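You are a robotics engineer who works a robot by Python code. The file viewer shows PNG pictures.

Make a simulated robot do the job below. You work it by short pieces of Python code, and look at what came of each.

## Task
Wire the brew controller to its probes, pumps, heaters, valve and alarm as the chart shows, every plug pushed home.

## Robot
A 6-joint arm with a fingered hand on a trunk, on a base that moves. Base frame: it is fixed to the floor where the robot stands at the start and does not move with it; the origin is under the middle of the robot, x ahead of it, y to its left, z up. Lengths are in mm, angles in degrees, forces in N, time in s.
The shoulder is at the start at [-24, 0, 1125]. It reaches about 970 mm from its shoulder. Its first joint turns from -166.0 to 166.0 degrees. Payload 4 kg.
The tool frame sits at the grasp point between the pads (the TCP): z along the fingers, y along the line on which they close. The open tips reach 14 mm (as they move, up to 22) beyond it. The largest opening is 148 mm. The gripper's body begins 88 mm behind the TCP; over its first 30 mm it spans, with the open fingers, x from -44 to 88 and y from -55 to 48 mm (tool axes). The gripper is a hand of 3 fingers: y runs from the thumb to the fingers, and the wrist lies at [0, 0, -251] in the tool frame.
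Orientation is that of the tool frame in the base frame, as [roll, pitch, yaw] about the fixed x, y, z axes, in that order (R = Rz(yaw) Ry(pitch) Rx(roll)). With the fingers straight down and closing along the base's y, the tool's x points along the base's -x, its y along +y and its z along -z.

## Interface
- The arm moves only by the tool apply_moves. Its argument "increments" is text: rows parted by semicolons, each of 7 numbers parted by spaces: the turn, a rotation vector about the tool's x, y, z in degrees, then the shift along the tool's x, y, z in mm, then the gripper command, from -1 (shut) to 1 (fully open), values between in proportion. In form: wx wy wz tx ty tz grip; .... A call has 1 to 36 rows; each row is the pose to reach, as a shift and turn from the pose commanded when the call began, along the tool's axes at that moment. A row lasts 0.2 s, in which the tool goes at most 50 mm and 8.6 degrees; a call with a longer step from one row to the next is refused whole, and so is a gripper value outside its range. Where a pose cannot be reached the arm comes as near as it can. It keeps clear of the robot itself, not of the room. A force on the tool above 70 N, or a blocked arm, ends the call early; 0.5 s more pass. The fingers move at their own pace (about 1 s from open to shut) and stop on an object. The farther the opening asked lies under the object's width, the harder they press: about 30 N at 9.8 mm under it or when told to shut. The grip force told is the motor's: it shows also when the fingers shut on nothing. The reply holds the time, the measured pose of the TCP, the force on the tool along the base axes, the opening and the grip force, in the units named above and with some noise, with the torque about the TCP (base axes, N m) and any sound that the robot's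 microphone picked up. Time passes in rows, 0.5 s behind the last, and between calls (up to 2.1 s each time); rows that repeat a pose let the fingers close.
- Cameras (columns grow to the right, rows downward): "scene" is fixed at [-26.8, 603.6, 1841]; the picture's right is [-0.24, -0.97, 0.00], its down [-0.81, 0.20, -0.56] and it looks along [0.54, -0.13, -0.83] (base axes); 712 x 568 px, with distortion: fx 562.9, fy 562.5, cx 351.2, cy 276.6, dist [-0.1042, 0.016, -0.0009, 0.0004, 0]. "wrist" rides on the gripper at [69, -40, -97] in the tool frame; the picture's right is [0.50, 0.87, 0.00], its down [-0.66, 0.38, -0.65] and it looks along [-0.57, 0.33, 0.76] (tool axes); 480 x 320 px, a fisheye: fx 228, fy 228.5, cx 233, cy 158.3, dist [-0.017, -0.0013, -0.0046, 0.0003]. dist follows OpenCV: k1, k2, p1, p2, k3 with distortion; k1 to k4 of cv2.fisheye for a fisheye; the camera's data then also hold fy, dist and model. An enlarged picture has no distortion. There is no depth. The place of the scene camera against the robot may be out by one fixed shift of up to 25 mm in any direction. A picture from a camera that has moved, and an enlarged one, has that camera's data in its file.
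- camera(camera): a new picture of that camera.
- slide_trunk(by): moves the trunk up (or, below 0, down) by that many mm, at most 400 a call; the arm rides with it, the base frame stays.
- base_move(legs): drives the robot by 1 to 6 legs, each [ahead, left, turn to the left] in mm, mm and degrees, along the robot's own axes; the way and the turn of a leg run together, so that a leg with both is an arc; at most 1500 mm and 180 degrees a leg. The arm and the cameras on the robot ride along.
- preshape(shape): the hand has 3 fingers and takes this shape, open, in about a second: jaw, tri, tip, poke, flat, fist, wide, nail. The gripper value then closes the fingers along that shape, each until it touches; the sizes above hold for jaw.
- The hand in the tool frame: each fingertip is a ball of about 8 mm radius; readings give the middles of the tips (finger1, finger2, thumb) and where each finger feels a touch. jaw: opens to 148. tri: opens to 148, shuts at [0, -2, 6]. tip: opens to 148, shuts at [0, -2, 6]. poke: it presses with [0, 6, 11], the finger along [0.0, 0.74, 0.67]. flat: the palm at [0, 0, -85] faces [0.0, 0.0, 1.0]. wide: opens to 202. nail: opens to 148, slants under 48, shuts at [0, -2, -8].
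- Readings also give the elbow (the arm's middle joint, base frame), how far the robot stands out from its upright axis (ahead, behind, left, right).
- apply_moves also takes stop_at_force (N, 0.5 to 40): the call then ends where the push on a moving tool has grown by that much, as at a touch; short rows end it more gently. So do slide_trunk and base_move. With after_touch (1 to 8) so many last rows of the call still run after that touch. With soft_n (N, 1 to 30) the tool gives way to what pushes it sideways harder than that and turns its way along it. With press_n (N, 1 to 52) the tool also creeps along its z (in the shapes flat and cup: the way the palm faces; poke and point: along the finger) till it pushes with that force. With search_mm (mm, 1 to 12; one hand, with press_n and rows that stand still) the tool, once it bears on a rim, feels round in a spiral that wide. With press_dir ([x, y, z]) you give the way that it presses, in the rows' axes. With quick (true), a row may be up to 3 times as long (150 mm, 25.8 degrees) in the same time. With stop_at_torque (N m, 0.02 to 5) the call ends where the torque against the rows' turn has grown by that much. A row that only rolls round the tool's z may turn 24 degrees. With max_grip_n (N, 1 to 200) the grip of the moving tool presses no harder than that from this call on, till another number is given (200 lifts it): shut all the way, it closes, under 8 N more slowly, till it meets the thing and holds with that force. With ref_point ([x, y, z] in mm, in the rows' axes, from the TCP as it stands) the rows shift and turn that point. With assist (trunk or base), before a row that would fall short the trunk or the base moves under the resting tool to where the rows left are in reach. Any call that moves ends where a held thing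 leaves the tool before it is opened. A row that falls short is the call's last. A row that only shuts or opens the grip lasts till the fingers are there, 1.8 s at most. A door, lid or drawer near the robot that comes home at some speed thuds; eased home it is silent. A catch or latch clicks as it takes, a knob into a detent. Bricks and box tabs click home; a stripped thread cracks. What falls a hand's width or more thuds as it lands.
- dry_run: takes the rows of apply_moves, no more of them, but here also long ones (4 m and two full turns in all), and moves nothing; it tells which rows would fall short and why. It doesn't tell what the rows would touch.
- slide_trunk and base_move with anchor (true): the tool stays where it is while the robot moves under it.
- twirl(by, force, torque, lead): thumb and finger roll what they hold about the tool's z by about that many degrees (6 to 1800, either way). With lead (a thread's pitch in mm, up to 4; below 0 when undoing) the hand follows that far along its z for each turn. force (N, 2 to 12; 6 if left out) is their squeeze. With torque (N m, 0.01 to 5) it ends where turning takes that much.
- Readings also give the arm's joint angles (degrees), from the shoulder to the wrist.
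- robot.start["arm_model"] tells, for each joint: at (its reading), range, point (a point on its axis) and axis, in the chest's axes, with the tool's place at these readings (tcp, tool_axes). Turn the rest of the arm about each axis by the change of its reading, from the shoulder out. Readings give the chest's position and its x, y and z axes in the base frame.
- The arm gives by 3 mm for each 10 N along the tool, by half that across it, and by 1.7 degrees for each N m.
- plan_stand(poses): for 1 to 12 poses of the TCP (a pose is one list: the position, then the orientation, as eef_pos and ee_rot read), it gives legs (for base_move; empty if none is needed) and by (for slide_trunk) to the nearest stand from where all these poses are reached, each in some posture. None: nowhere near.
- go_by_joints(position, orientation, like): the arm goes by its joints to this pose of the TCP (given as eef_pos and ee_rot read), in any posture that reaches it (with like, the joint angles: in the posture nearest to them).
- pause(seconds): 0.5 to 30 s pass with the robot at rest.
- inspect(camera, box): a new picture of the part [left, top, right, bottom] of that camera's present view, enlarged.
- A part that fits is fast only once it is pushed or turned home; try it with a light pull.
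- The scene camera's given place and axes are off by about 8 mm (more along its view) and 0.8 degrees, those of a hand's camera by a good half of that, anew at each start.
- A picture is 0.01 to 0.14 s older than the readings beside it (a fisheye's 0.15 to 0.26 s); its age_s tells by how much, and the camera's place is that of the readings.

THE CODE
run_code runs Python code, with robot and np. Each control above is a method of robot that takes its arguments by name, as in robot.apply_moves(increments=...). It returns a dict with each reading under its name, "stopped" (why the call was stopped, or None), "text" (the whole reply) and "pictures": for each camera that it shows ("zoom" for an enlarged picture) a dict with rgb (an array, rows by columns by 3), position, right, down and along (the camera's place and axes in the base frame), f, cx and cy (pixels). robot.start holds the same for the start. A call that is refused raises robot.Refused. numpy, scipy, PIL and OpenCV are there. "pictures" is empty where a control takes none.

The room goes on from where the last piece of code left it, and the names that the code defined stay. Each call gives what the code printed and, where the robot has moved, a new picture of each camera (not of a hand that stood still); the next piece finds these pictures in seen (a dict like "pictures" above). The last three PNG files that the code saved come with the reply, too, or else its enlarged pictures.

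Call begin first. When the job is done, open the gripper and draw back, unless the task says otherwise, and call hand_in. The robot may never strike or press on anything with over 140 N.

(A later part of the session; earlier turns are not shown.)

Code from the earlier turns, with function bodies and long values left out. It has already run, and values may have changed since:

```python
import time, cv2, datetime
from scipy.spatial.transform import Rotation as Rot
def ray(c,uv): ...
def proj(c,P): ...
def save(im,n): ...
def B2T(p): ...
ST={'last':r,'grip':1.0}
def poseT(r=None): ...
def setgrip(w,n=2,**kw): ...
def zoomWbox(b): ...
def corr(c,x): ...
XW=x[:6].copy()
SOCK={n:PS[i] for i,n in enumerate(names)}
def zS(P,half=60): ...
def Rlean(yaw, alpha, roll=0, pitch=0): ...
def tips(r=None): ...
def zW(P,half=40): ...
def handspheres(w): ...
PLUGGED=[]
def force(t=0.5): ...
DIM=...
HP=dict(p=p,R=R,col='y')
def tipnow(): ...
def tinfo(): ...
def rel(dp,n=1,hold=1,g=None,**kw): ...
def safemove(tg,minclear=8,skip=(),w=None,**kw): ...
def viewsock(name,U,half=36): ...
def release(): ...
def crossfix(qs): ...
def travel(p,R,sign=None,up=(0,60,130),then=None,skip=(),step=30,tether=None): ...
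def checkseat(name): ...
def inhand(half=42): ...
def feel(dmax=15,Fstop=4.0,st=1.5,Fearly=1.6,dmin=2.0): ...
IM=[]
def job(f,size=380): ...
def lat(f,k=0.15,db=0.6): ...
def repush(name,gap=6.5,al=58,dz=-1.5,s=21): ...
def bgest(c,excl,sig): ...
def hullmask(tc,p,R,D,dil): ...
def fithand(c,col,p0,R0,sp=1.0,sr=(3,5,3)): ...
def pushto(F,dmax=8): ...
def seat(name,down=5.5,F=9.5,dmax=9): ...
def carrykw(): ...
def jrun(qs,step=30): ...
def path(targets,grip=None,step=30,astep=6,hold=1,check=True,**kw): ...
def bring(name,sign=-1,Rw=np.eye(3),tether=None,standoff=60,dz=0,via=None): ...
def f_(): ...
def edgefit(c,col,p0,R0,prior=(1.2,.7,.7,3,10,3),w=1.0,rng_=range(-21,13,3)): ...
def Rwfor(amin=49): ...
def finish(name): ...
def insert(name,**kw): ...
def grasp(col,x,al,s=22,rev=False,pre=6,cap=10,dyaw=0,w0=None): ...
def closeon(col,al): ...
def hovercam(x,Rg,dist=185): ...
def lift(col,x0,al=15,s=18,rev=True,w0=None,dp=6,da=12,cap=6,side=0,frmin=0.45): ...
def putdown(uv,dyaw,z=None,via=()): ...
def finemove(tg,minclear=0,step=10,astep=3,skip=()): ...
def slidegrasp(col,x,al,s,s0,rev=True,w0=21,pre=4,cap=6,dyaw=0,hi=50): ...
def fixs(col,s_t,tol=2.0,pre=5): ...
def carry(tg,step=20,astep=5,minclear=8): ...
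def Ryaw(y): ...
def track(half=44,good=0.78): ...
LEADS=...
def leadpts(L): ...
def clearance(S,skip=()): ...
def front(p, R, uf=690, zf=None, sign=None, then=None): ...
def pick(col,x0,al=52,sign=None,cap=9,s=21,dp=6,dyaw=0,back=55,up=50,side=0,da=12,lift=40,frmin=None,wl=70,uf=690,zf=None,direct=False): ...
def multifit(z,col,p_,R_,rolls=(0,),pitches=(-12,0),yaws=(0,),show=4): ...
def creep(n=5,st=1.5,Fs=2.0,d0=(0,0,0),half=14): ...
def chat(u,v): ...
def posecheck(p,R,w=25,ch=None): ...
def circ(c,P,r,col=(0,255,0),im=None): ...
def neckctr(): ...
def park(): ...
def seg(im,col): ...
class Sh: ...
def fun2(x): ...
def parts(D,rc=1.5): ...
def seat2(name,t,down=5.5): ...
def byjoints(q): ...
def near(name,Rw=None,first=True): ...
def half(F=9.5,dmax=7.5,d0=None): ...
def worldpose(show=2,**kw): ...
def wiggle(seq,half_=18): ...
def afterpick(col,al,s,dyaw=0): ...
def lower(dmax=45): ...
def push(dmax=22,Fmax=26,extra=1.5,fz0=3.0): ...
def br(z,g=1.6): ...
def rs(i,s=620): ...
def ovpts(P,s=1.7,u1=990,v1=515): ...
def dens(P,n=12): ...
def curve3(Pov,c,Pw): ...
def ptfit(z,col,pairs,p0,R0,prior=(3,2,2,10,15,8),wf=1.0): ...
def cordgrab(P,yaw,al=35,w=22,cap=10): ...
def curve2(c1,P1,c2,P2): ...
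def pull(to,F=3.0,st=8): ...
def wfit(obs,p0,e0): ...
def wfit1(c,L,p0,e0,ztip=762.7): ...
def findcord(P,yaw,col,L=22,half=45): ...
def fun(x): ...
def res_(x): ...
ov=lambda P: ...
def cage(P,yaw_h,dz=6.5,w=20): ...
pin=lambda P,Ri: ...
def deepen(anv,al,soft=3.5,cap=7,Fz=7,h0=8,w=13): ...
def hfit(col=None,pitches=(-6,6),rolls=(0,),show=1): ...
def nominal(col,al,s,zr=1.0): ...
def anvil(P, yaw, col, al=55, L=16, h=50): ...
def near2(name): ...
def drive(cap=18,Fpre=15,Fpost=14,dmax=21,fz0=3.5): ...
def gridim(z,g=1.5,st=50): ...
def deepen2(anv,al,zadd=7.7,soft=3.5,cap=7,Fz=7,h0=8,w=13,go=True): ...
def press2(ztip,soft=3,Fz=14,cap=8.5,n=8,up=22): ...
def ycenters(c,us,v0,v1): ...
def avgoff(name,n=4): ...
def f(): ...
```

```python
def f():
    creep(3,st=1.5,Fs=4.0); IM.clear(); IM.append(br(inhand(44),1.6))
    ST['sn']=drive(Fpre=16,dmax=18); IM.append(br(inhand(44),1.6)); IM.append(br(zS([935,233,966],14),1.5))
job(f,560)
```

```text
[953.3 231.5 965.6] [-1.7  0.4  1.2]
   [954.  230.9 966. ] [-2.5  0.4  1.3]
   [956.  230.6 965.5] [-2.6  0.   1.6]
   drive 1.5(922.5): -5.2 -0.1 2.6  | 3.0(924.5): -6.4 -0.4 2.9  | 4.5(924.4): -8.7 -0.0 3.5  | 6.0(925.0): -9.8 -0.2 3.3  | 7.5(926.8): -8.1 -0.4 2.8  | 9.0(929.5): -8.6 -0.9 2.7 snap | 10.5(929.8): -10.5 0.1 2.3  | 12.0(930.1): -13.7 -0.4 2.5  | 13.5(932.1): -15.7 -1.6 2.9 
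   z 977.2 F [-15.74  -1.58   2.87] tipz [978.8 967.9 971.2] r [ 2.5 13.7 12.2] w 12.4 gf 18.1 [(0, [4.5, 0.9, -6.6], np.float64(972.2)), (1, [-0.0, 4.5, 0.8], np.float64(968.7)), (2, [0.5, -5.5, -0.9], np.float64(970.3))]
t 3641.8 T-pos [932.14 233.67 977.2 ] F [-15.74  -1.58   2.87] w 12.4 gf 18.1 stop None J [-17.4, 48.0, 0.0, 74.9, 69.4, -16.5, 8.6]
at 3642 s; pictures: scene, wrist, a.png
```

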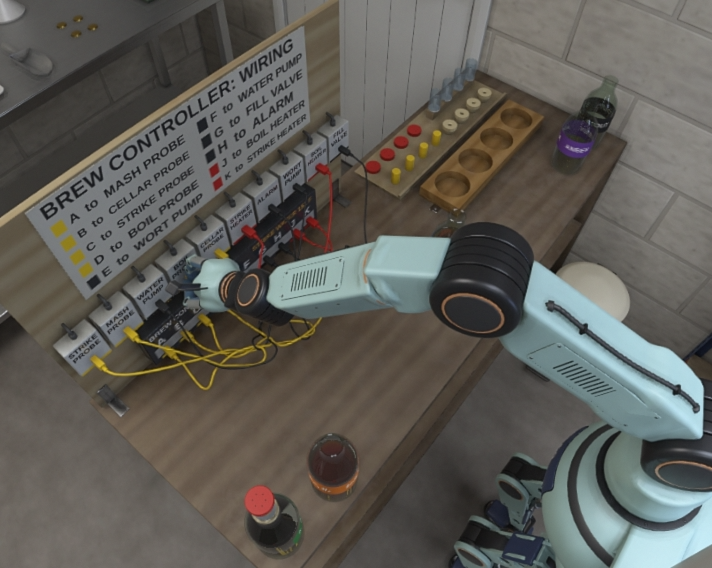

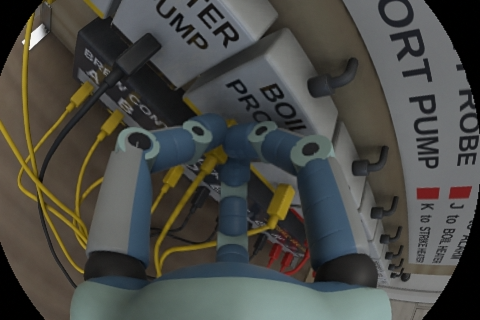

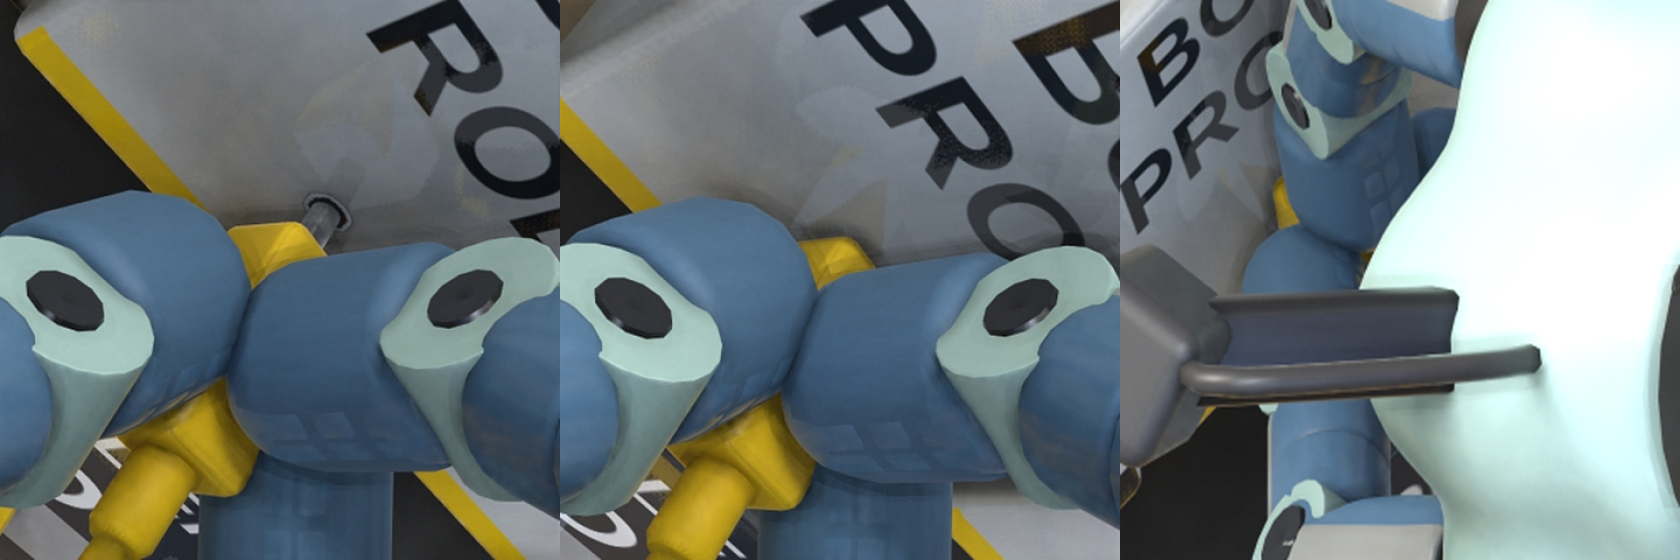

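```python
DIM['y'].update(W=13,H=12)
def f():
    release(); PLUGGED.append('BOIL PROBE'); IM.append(checkseat('BOIL PROBE'))
    park()
job(f,560)
LEADS['bprobe']=[(909,231,966),(870,215,920),(820,180,850),(770,140,800)]
names=['A','B','C','D','E','F','G','H','J','K']; mods=['STRIKE PROBE','MASH PROBE','WATER PUMP','BOIL PROBE','CELLAR PROBE','STRIKE HEATER','ALARM','WORT PUMP','BOIL HEATER','FILL VALVE']
def sheet(ns,name):
    T=[]
    for n in ns:
        z=zS(SOCK[n]-[10,0,0],11); im=br(z,1.5); h,w=im.shape[:2]; im=im[:,(w-h)//2:(w-h)//2+h]; im=cv2.resize(im,(390,390),interpolation=cv2.INTER_AREA); cv2.putText(im,n,(5,380),0,0.7,(0,255,255),2); T.append(im)
    save(np.vstack([np.hstack(T[:5]),np.hstack(T[5:])]),name)
sheet(names,'s1'); sheet(mods,'s2')
```

```text
t 3654.9 T-pos [ 643.42 -389.83 1173.2 ] F [-0.84 -0.62  0.6 ] w 24.3 gf 0.1 stop None J [50.6, 13.8, 0.0, 108.3, -71.3, -26.1, 122.5]
at 3655 s; pictures: scene, wrist, a.png, s1.png, s2.png
```

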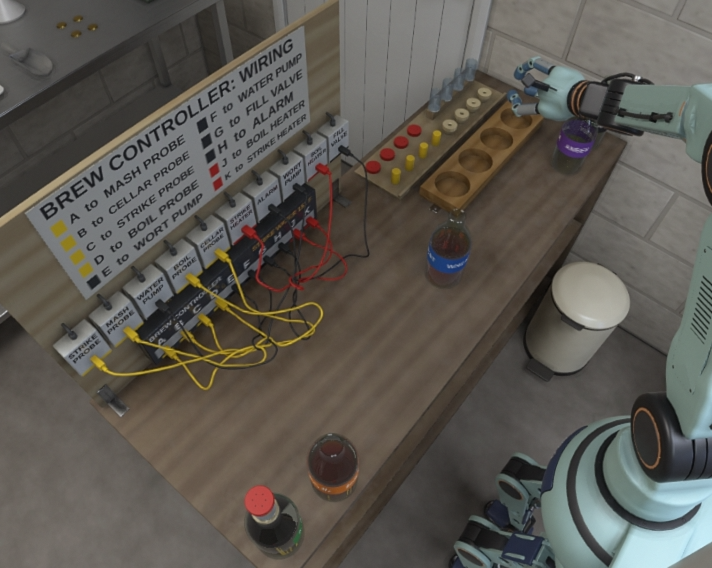

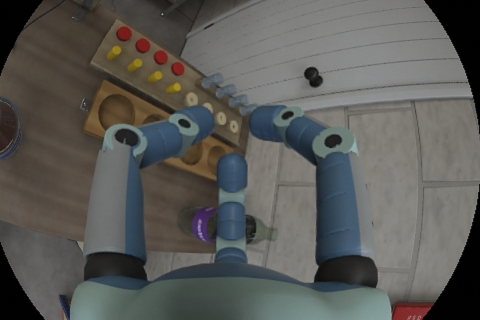

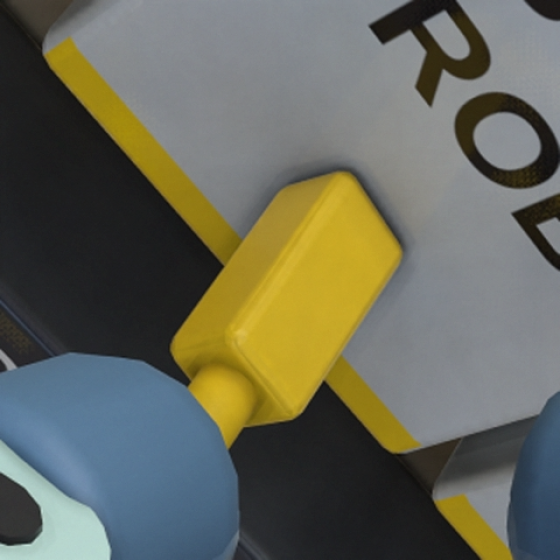

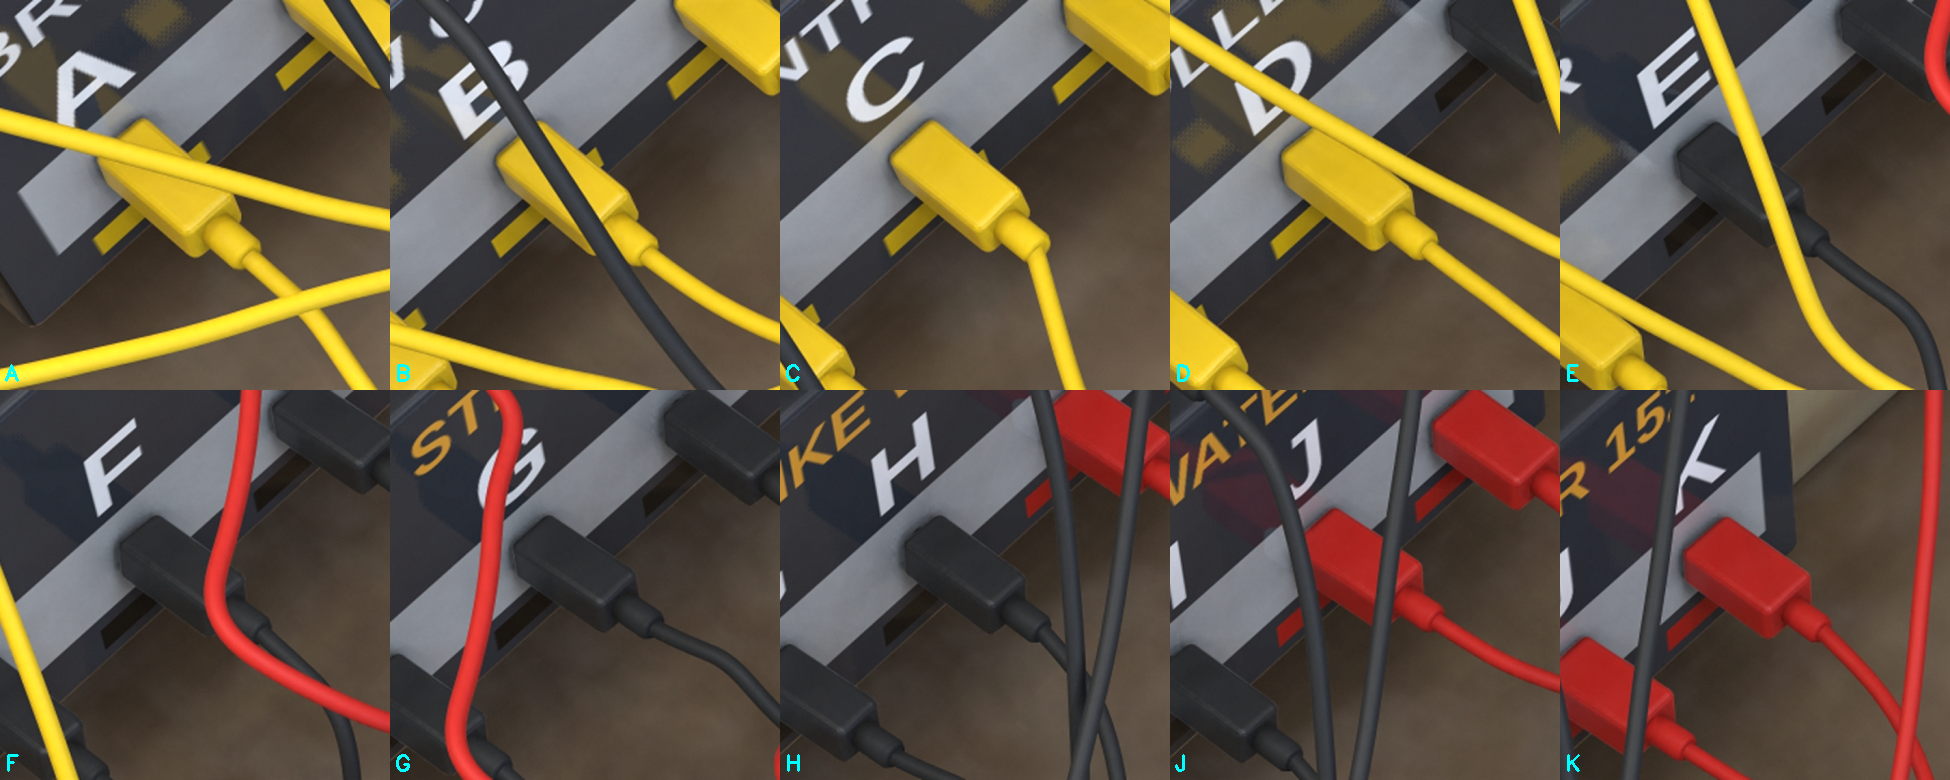

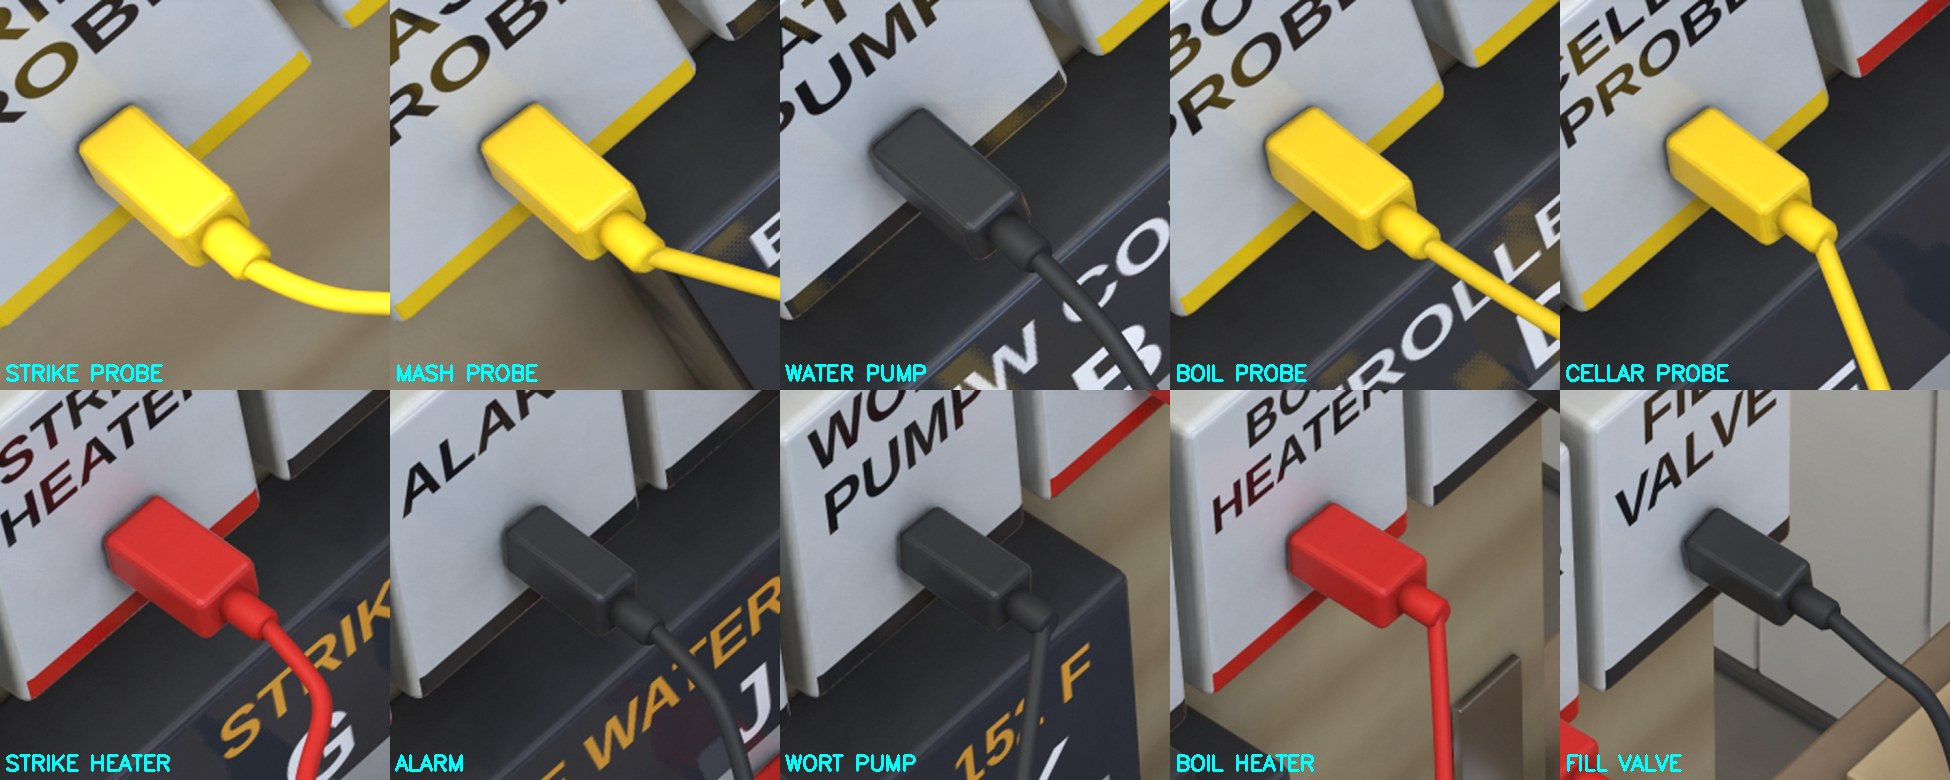

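```python
def rect(n,dz=5.4,s=9):
    S=SOCK[n]; z=zS(S-[12,0,0],11); U,Vv=np.meshgrid(958-np.arange(52*s)/s,S[1]+13-np.arange(26*s)/s,indexing='ij')
    uv=proj(z,np.c_[U.ravel(),Vv.ravel(),np.full(U.size,S[2]+dz)]).reshape(*U.shape,2).astype(np.float32)
    im=cv2.remap(np.ascontiguousarray(z['rgb']),uv[...,0],uv[...,1],cv2.INTER_CUBIC); g=2.6 if n in ('E','F','G','H','WATER PUMP','ALARM','WORT PUMP','FILL VALVE') else 1.25
    im=np.clip(im*g,0,255).astype(np.uint8)
    for u in (949,921): 
        y=int((958-u)*s); cv2.line(im,(0,y),(28,y),(0,255,0),1); cv2.line(im,(im.shape[1]-28,y),(im.shape[1],y),(0,255,0),1)
    cv2.putText(im,n[:11],(3,im.shape[0]-6),0,0.55,(0,255,255),1); return im
save(np.hstack([rect(n,s=7) for n in names]),'s1'); save(np.hstack([rect(n,s=7) for n in mods]),'s2')
```

```text
at 3655 s; pictures: s1.png, s2.png
```

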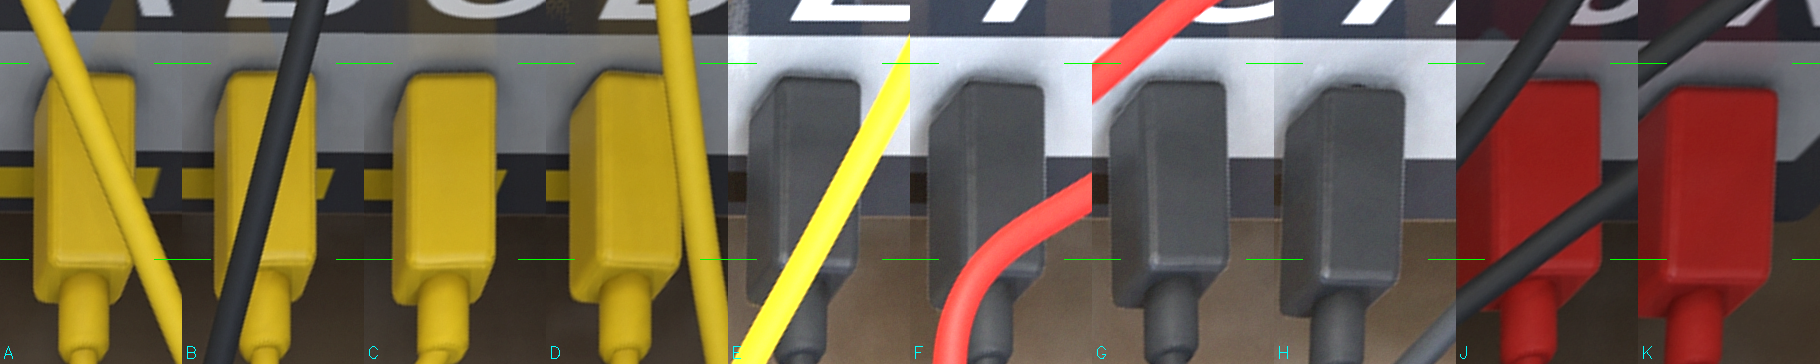

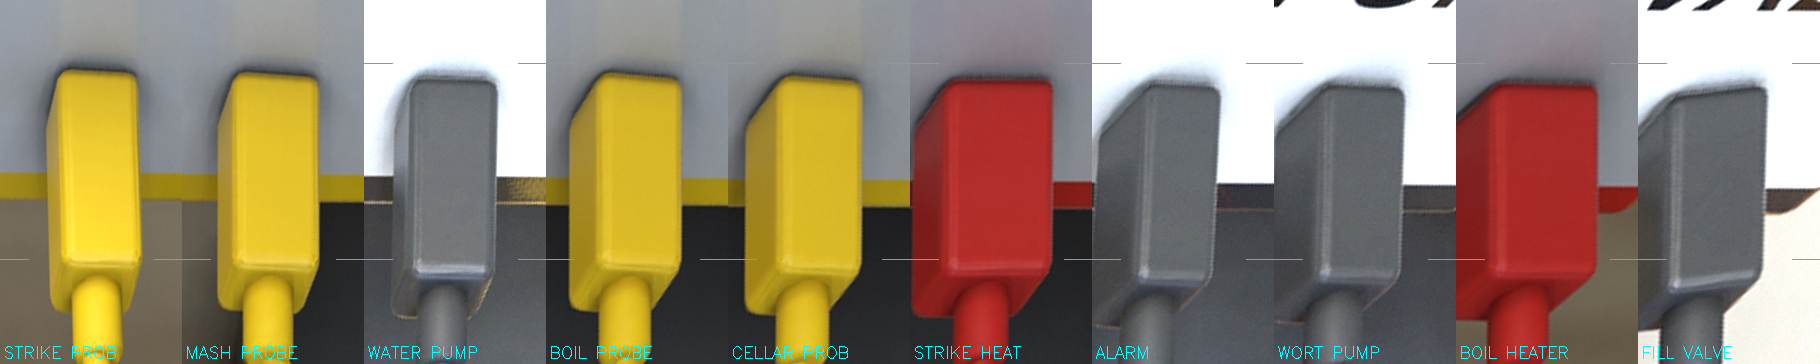

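```python
def f():
    setgrip(0,4,max_grip_n=25); print(ST['last']['fingertips'])
    travel(np.array([735,-70,875.]),Rlean(0,62),sign=-1); force()
    ST['zw']=corr(zoomWbox([100,0,400,300]),XW); save(gridim(ST['zw'],1.5),'s1'); ST['zs']=zS([865,-50,860],75); save(gridim(ST['zs'],1.5),'s2')
job(f)
```

```text
[[6.4, 2.6, 5.3], [-5.6, 4.2, 5.9], [0.0, -5.0, 6.0]]
t 3662.8 T-pos [732.12 -68.72 875.9 ] F [0.14 0.09 0.16] w 0.0 gf 25.0 stop None J [16.3, 43.6, 0.0, 122.5, -18.1, -56.3, 64.9]
at 3663 s; pictures: scene, wrist, s1.png, s2.png
```

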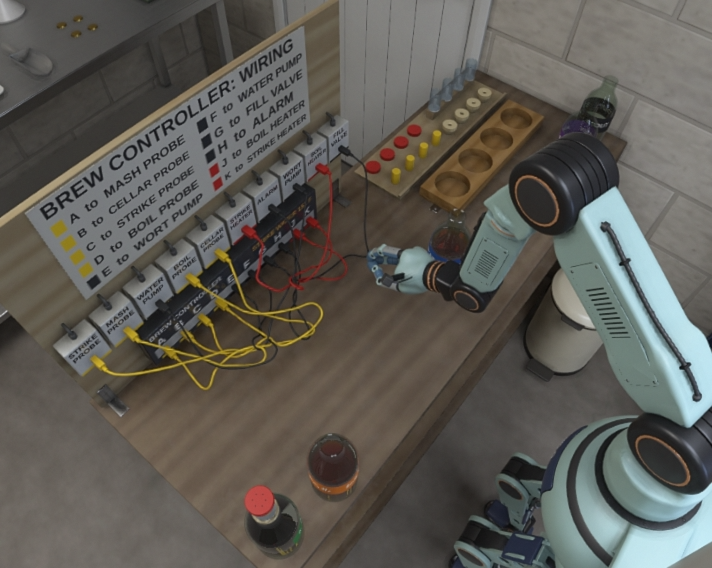

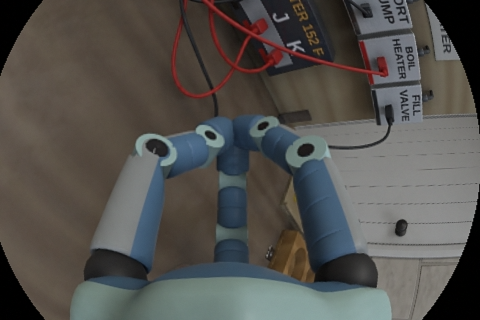

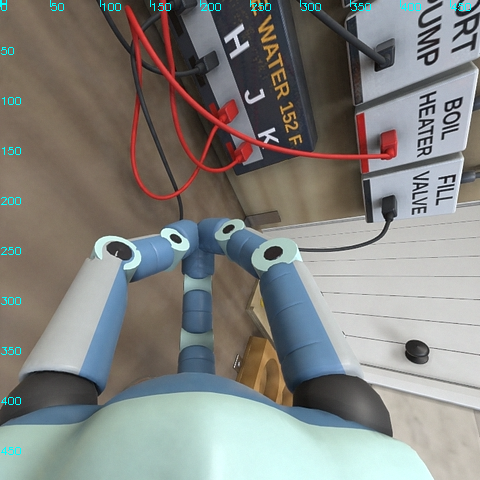

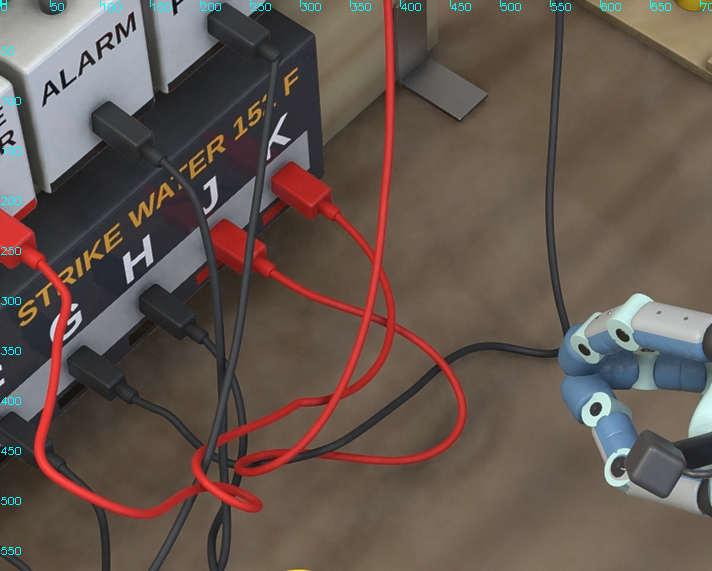

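```python
zs,zw=ST['zs'],ST['zw']
B1=[(390,0),(389,100),(385,200),(375,290),(355,370),(320,430),(280,463)]; B2=[(390,153),(350,157),(300,153),(250,140),(210,118),(175,85),(150,50),(132,10)]
print('bheat',curve2(zs,B1,zw,B2).round(0))
F1=[(560,0),(555,100),(549,200),(553,280),(565,335)]
z3=corr(zoomWbox([160,0,440,280]),XW)
K1=[(335,212),(370,255),(390,310),(380,360),(340,395),(300,405),(240,430)]; K2=[(240,163),(215,170),(190,155),(175,120),(170,70),(168,20)]
print('kcord',curve2(zs,K1,zw,K2).round(0))
for hd in (0,10,20):
    for al in (62,70):
        Rg=Rlean(hd,al); t=np.array(ST['last']['fingertips']); mid=t[1:].mean(0); pg=np.array([905,-95,831.])-Rg@mid
        H=handspheres(0); Sx=H[:,:3]@Rg.T+pg
        L=curve2(zs,[tuple(q) for q in dens(B1,5)],zw,B2)[:,:3]
        d=(np.linalg.norm(Sx[:,None]-L[None],axis=2)-H[:,3:4]).min()
        print(hd,al,round(d,1),posecheck(pg,Rg,w=0)[:1])
```

```text
bheat [[ 900. -126.  956.    0.]
 [ 883. -105.  919.    0.]
 [ 862.  -76.  891.    1.]
 [ 843.  -45.  870.    0.]
 [ 827.  -11.  859.    1.]
 [ 821.   20.  852.    0.]
 [ 824.   44.  850.    0.]]
kcord [[ 918. -100.  817.    0.]
 [ 884.  -87.  823.    0.]
 [ 853.  -66.  826.    1.]
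 [ 837.  -40.  828.    0.]
 [ 832.   -5.  842.    0.]
 [ 839.   13.  848.    0.]
 [ 853.   37.  849.    9.]]
0 62 -3.6 [([14, 60, 0, 84, -23, -35, 74], {'wheat': 33, 'ctrl': 31, 'pJ': 21, 'pK': -5, 'Lalarm': 33, 'Lfill': 17, 'Lbheat': -1, 'Lwort': 37})]
0 70 2.3 [([14, 63, 0, 85, -19, -46, 70], {'wheat': 22, 'ctrl': 32, 'pJ': 21, 'pK': -5, 'Lalarm': 39, 'Lfill': 11, 'Lbheat': -6})]
10 62 -0.3 [([18, 61, 0, 80, -44, -37, 86], {'wheat': 3, 'ctrl': 31, 'pJ': 24, 'pK': -6, 'Lfill': 11, 'Lbheat': -4})]
10 70 4.0 [([18, 64, 0, 81, -37, -48, 79], {'wheat': -17, 'ctrl': 32, 'pJ': 24, 'pK': -6, 'Lfill': 7, 'Lbheat': -4})]
20 62 3.5 [([21, 64, 0, 74, -63, -41, 97], {'wheat': -12, 'ctrl': 31, 'pJ': 26, 'pK': -7, 'Lfill': 5, 'Lbheat': -1})]
20 70 6.3 [([22, 67, 0, 74, -55, -50, 89], {'wheat': -44, 'ctrl': 33, 'pJ': 26, 'pK': -8, 'Lfill': -4, 'Lbheat': -5})]
at 3663 s; pictures: 4659_zoom.png
```

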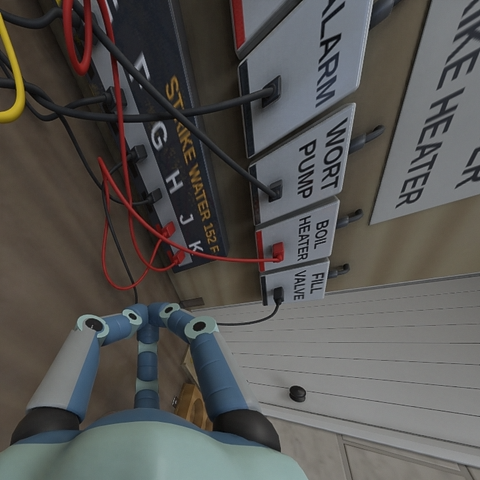

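```python
def tipmid():
    return tips()[1:].mean(0)
def nose(P,hd=0,al=64):
    Rg=Rlean(hd,al); mid=np.array(ST['last']['fingertips'])[1:].mean(0); return np.array(P,float)-Rg@mid,Rg
SKL=tuple('L'+k for k in LEADS)
def f():
    safemove([nose([780,-95,870]),nose([835,-95,858])],step=14,minclear=0); print(force())
    IM.append(br(zW([915,-94,830],60),1.5))
job(f,600)
```

```text
[-0.16 -0.27  0.24]
t 3665.5 T-pos [831.81 -95.17 860.1 ] F [-0.16 -0.27  0.24] w 0.0 gf 25.0 stop None J [16.3, 51.8, 0.0, 101.8, -21.2, -46.3, 69.9]
at 3666 s; pictures: scene, wrist, a.png
```

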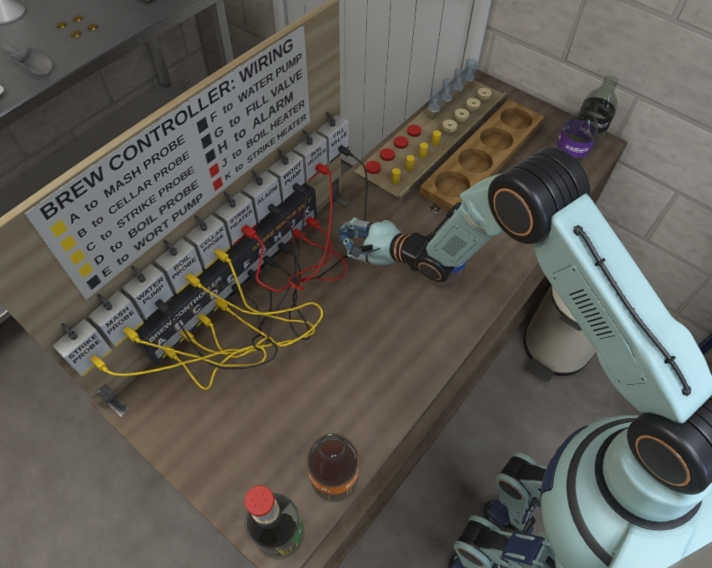

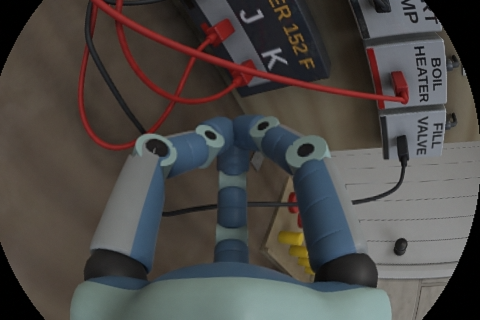

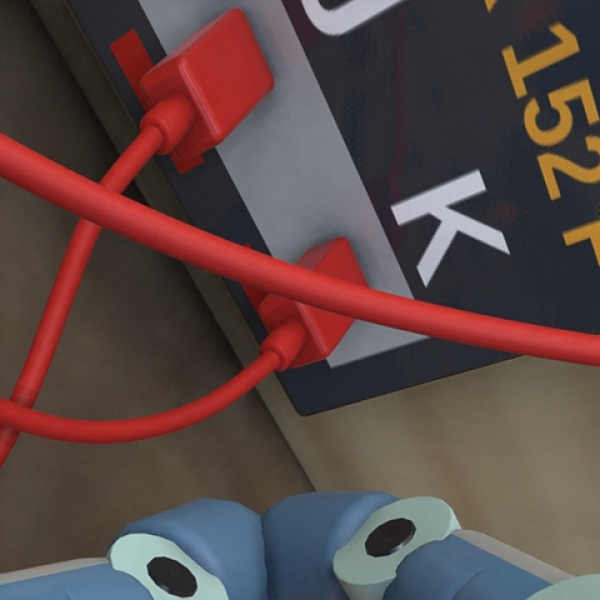

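```python
def onu(c,uv,u):
    o,d=ray(c,np.array(uv,float)); return o+d*(u-o[0])/d[0]
z=zW([915,-94,830],60); T=onu(z,(277*0.8,355*0.8),910.4); print(T, onu(z,(160*0.8,135*0.8),911.4))
ST['T']=np.array([910.4,np.clip(T[1],-97,-92),np.clip(T[2],827,831)])
def f():
    T=ST['T']
    path([nose([870,T[1],848])],step=6,stop_at_force=3); print(force(),tipmid())
    path([nose([893,T[1],T[2]+5])],step=5,stop_at_force=3); print(force(),tipmid()); tinfo()
    IM.append(br(inhand(70),1.5)); IM.append(br(zS([905,-94,850],30),1.5))
job(f,600)
```

```text
[910.4  -93.79 827.67] [911.4  -47.58 827.95]
[ 0.08  0.28 -0.43] [869.66 -94.55 848.86]
[ 0.07  0.34 -0.13] [891.52 -94.23 833.76]
   z 838.4 F [ 0.07  0.34 -0.13] tipz [842.2 834.  833.5] r [6.9 5.7 5. ] w 0.0 gf 25.2 []
t 3670.0 T-pos [887.27 -93.71 838.4 ] F [ 0.07  0.34 -0.13] w 0.0 gf 25.2 stop None J [14.2, 58.9, 0.0, 87.7, -20.0, -39.6, 71.3]
at 3670 s; pictures: scene, wrist, a.png
```

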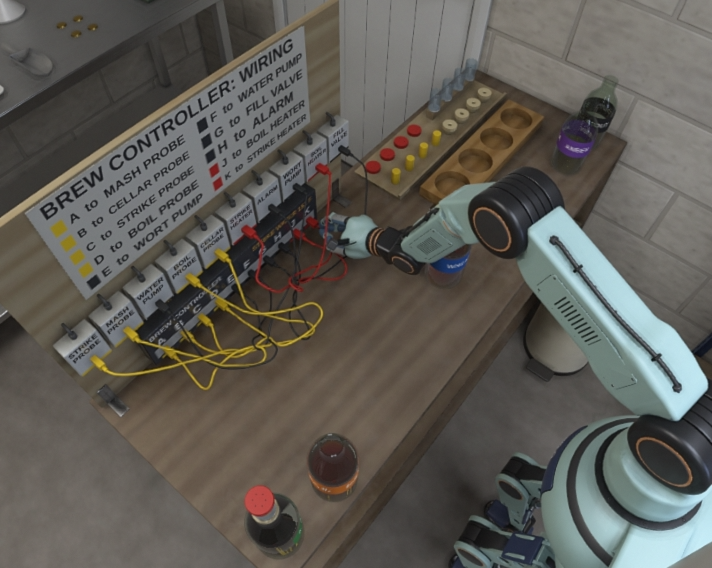

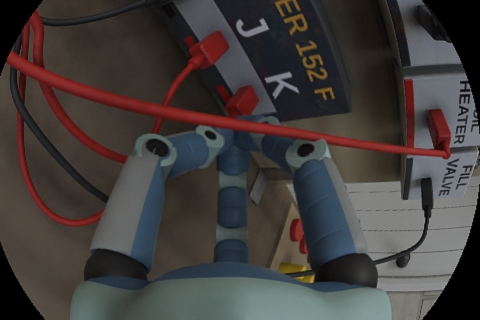

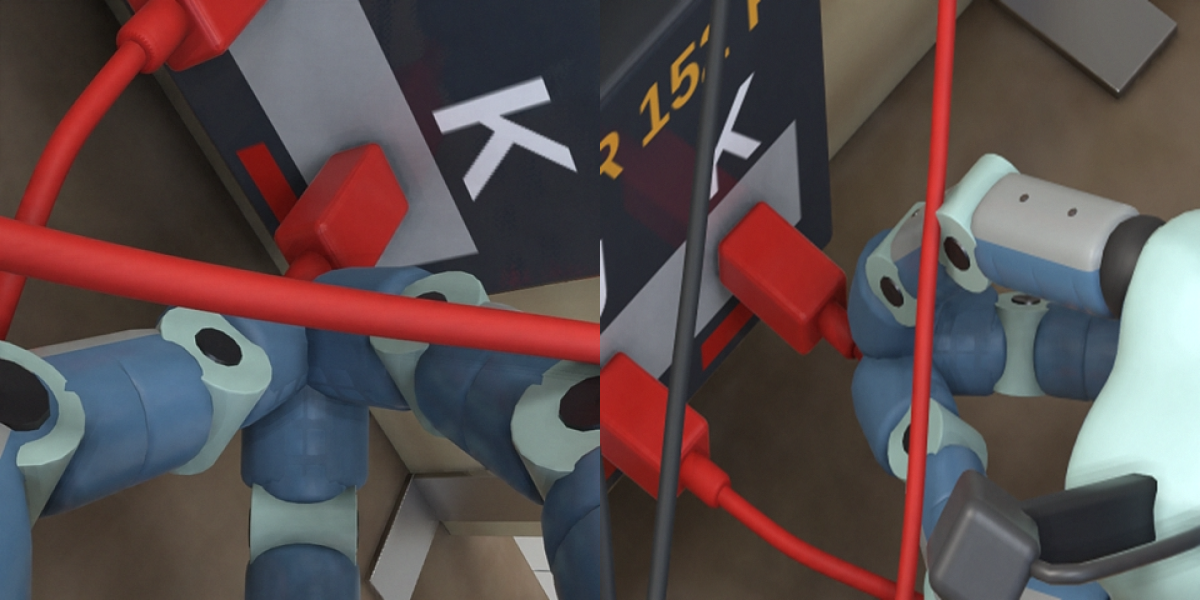

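```python
def nudgehome(z0,F=15.5,nmax=22):
    rel([3,0,z0-tipmid()[2]],n=2,hold=3); log=[]
    try:
        for k in range(nmax):
            r=rel([1.5,0,0],hold=3); f=B2T(r['mean force']); log.append('%.1f: %.1f %.1f %.1f %s'%(tipmid()[0],*f,r.get('heard') or ''))
            if f[0]<-F or abs(f[2])>8 or abs(f[1])>6: break
    finally: print(' | '.join(log))
    tinfo()
def f():
    nudgehome(829.0); IM.append(br(inhand(60),1.5))
    rel([-12,0,2],n=3,hold=2); IM.append(br(inhand(60),1.5)); IM.append(rect('K',s=10)[:500,:][:, :].copy())
job(f,520)
```

```text
896.6: -1.4 0.4 0.5  | 898.8: -1.6 -0.3 0.5  | 898.3: -1.4 0.4 0.7  | 901.4: -1.8 -0.3 0.8  | 902.3: -4.1 -0.3 0.6  | 902.4: -4.7 -1.0 0.8  | 903.4: -6.4 -0.5 0.5  | 903.3: -9.7 -1.0 0.4  | 902.7: -11.0 -0.4 -0.1  | 902.9: -15.5 -0.6 -0.1  | 904.5: -18.5 -0.9 0.1 
   z 832.4 F [-18.47  -0.87   0.08] tipz [835.6 826.6 827.3] r [6.5 5.8 5.1] w 0.0 gf 25.2 []
t 3683.6 T-pos [895.24 -91.98 835.8 ] F [ 0.36 -0.42  0.63] w 0.0 gf 11.3 stop None J [13.9, 59.8, 0.0, 85.8, -20.2, -38.6, 72.1]
at 3684 s; pictures: scene, wrist, a.png
```

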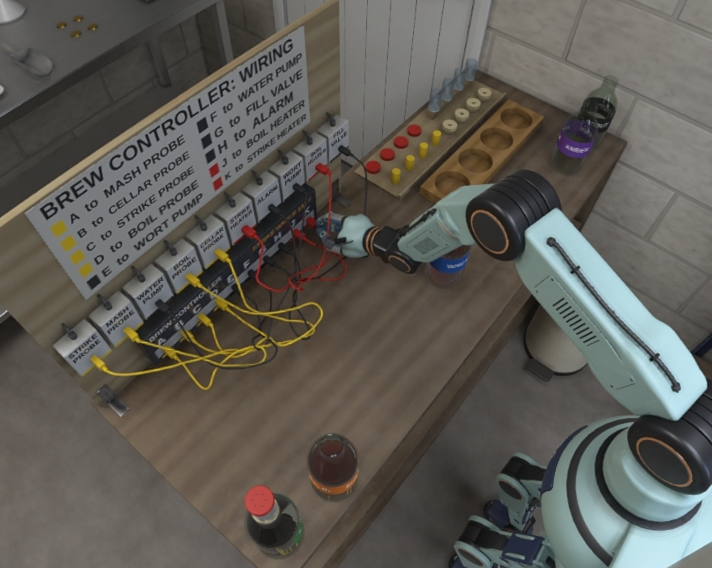

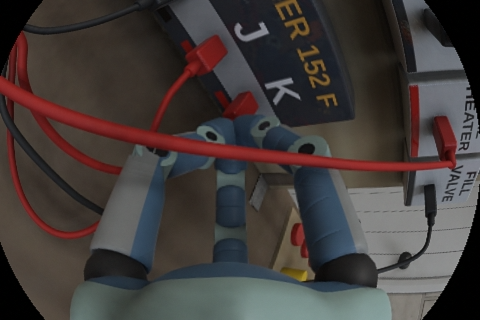

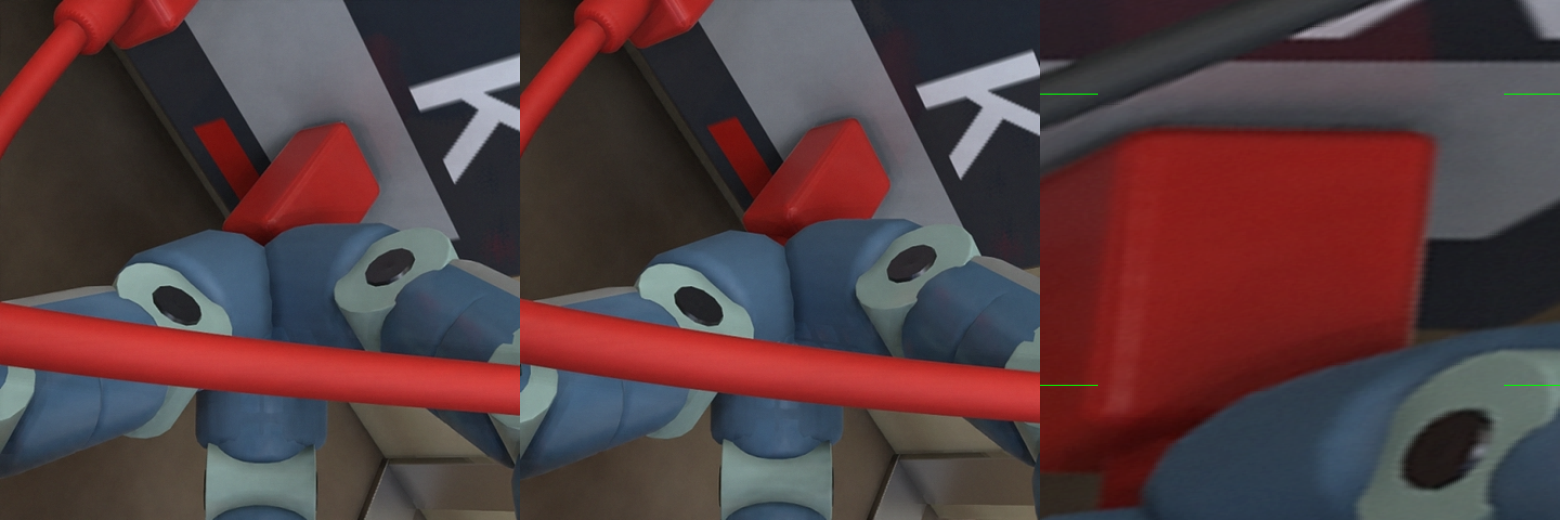

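```python
def edge(n,s=12):
    # u of the plug's front top edge in the rectified scene picture
    S=SOCK[n]; z=zS(S-[12,0,0],11); us=np.arange(953,938,-1/s); vs=S[1]+np.arange(-4,2.1,0.5)
    U,Vv=np.meshgrid(us,vs,indexing='ij'); uv=proj(z,np.c_[U.ravel(),Vv.ravel(),np.full(U.size,S[2]+5.4)]).reshape(*U.shape,2).astype(np.float32)
    I=cv2.remap(np.ascontiguousarray(z['rgb']),uv[...,0],uv[...,1],cv2.INTER_CUBIC).astype(float).mean(1)
    sig=I[:,0]-I[:,2] if n in ('J','K','A','B','C','D') or 'PROBE' in n or 'HEATER' in n else -I.mean(1)
    g=np.convolve(np.gradient(sig),np.ones(5)/5,'same'); k=g[4:-4].argmax()+4; return round(float(us[k]),2)
print({n:edge(n) for n in names})
def f():
    rel([8,-0.5,-1.5],n=3,hold=2)
    for k in range(9):
        r=rel([2,0,0],hold=3); F=B2T(r['mean force']); print(tipmid().round(1),F.round(1),r.get('heard'),edge('K'))
        if F[0]<-29 or abs(F[2])>9 or abs(F[1])>7: break
    IM.append(br(inhand(60),1.5)); rel([-20,0,2],n=5,hold=2); print(edge('K')); IM.append(br(inhand(60),1.5))
job(f,520)
```

```text
{'A': 947.58, 'B': 947.83, 'C': 947.58, 'D': 947.5, 'E': 946.92, 'F': 946.25, 'G': 946.58, 'H': 946.08, 'J': 946.67, 'K': 945.58}
[903.3 -93.  828.1] [-13.1  -0.5   1.1] None 945.33
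[903.3 -93.6 828.4] [-17.2   0.3   0.3] None 945.33
[903.5 -94.5 827.4] [-22.1  -0.1   0.8] None 945.33
[903.7 -94.3 827.3] [-26.9  -0.4  -0.1] None 945.33
[904.7 -94.5 827.2] [-30.1  -0.3   0.5] None 945.33
945.67
t 3691.5 T-pos [893.28 -92.75 835.2 ] F [ 0.63 -0.09  0.55] w 0.0 gf 11.7 stop None J [14.0, 59.8, 0.0, 86.2, -20.1, -39.0, 71.9]
at 3692 s; pictures: scene, wrist, a.png
```

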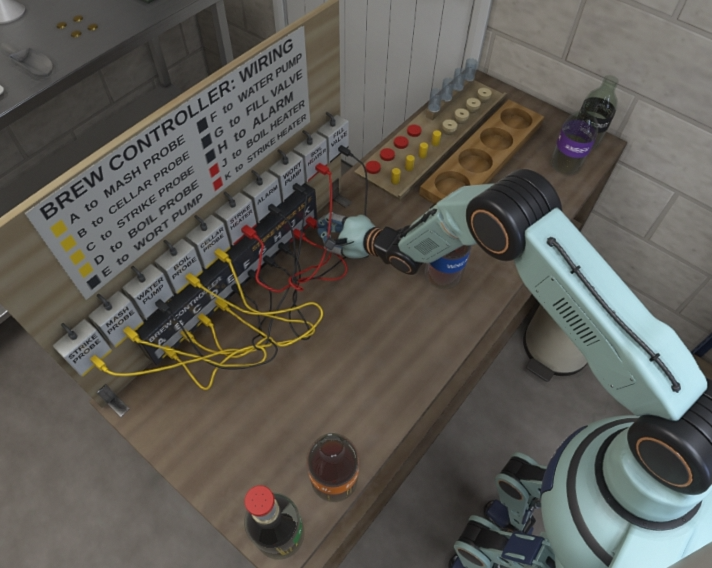

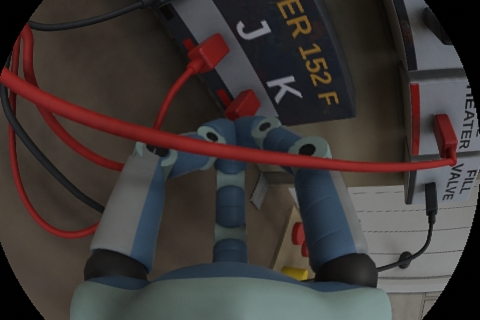

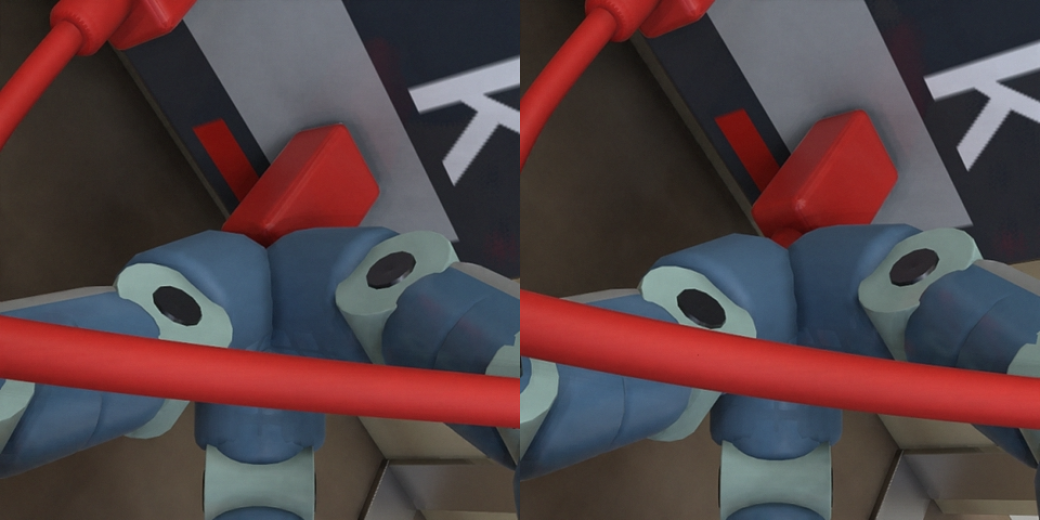

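```python
def f():
    path([nose([868,-94,848])],step=6,stop_at_force=3); print(force())
    path([nose([835,-95,858]),nose([770,-95,872])],step=10,stop_at_force=3); print(force())
job(f)
save(np.hstack([rect(n,s=15) for n in ('E','F','G','H','J')]),'s1')
z=zW([940,25,830],26); save(cv2.resize(br(z,2.2),None,fx=1.7,fy=1.7),'s2')
```

```text
[-0.   -0.5  -0.04]
[ 0.06  0.12 -0.13]
t 3698.7 T-pos [765.18 -92.81 876.4 ] F [ 0.06  0.12 -0.13] w 0.0 gf 25.3 stop None J [18.2, 46.0, 0.0, 115.5, -20.9, -53.9, 66.6]
at 3699 s; pictures: scene, wrist, s1.png, s2.png
```

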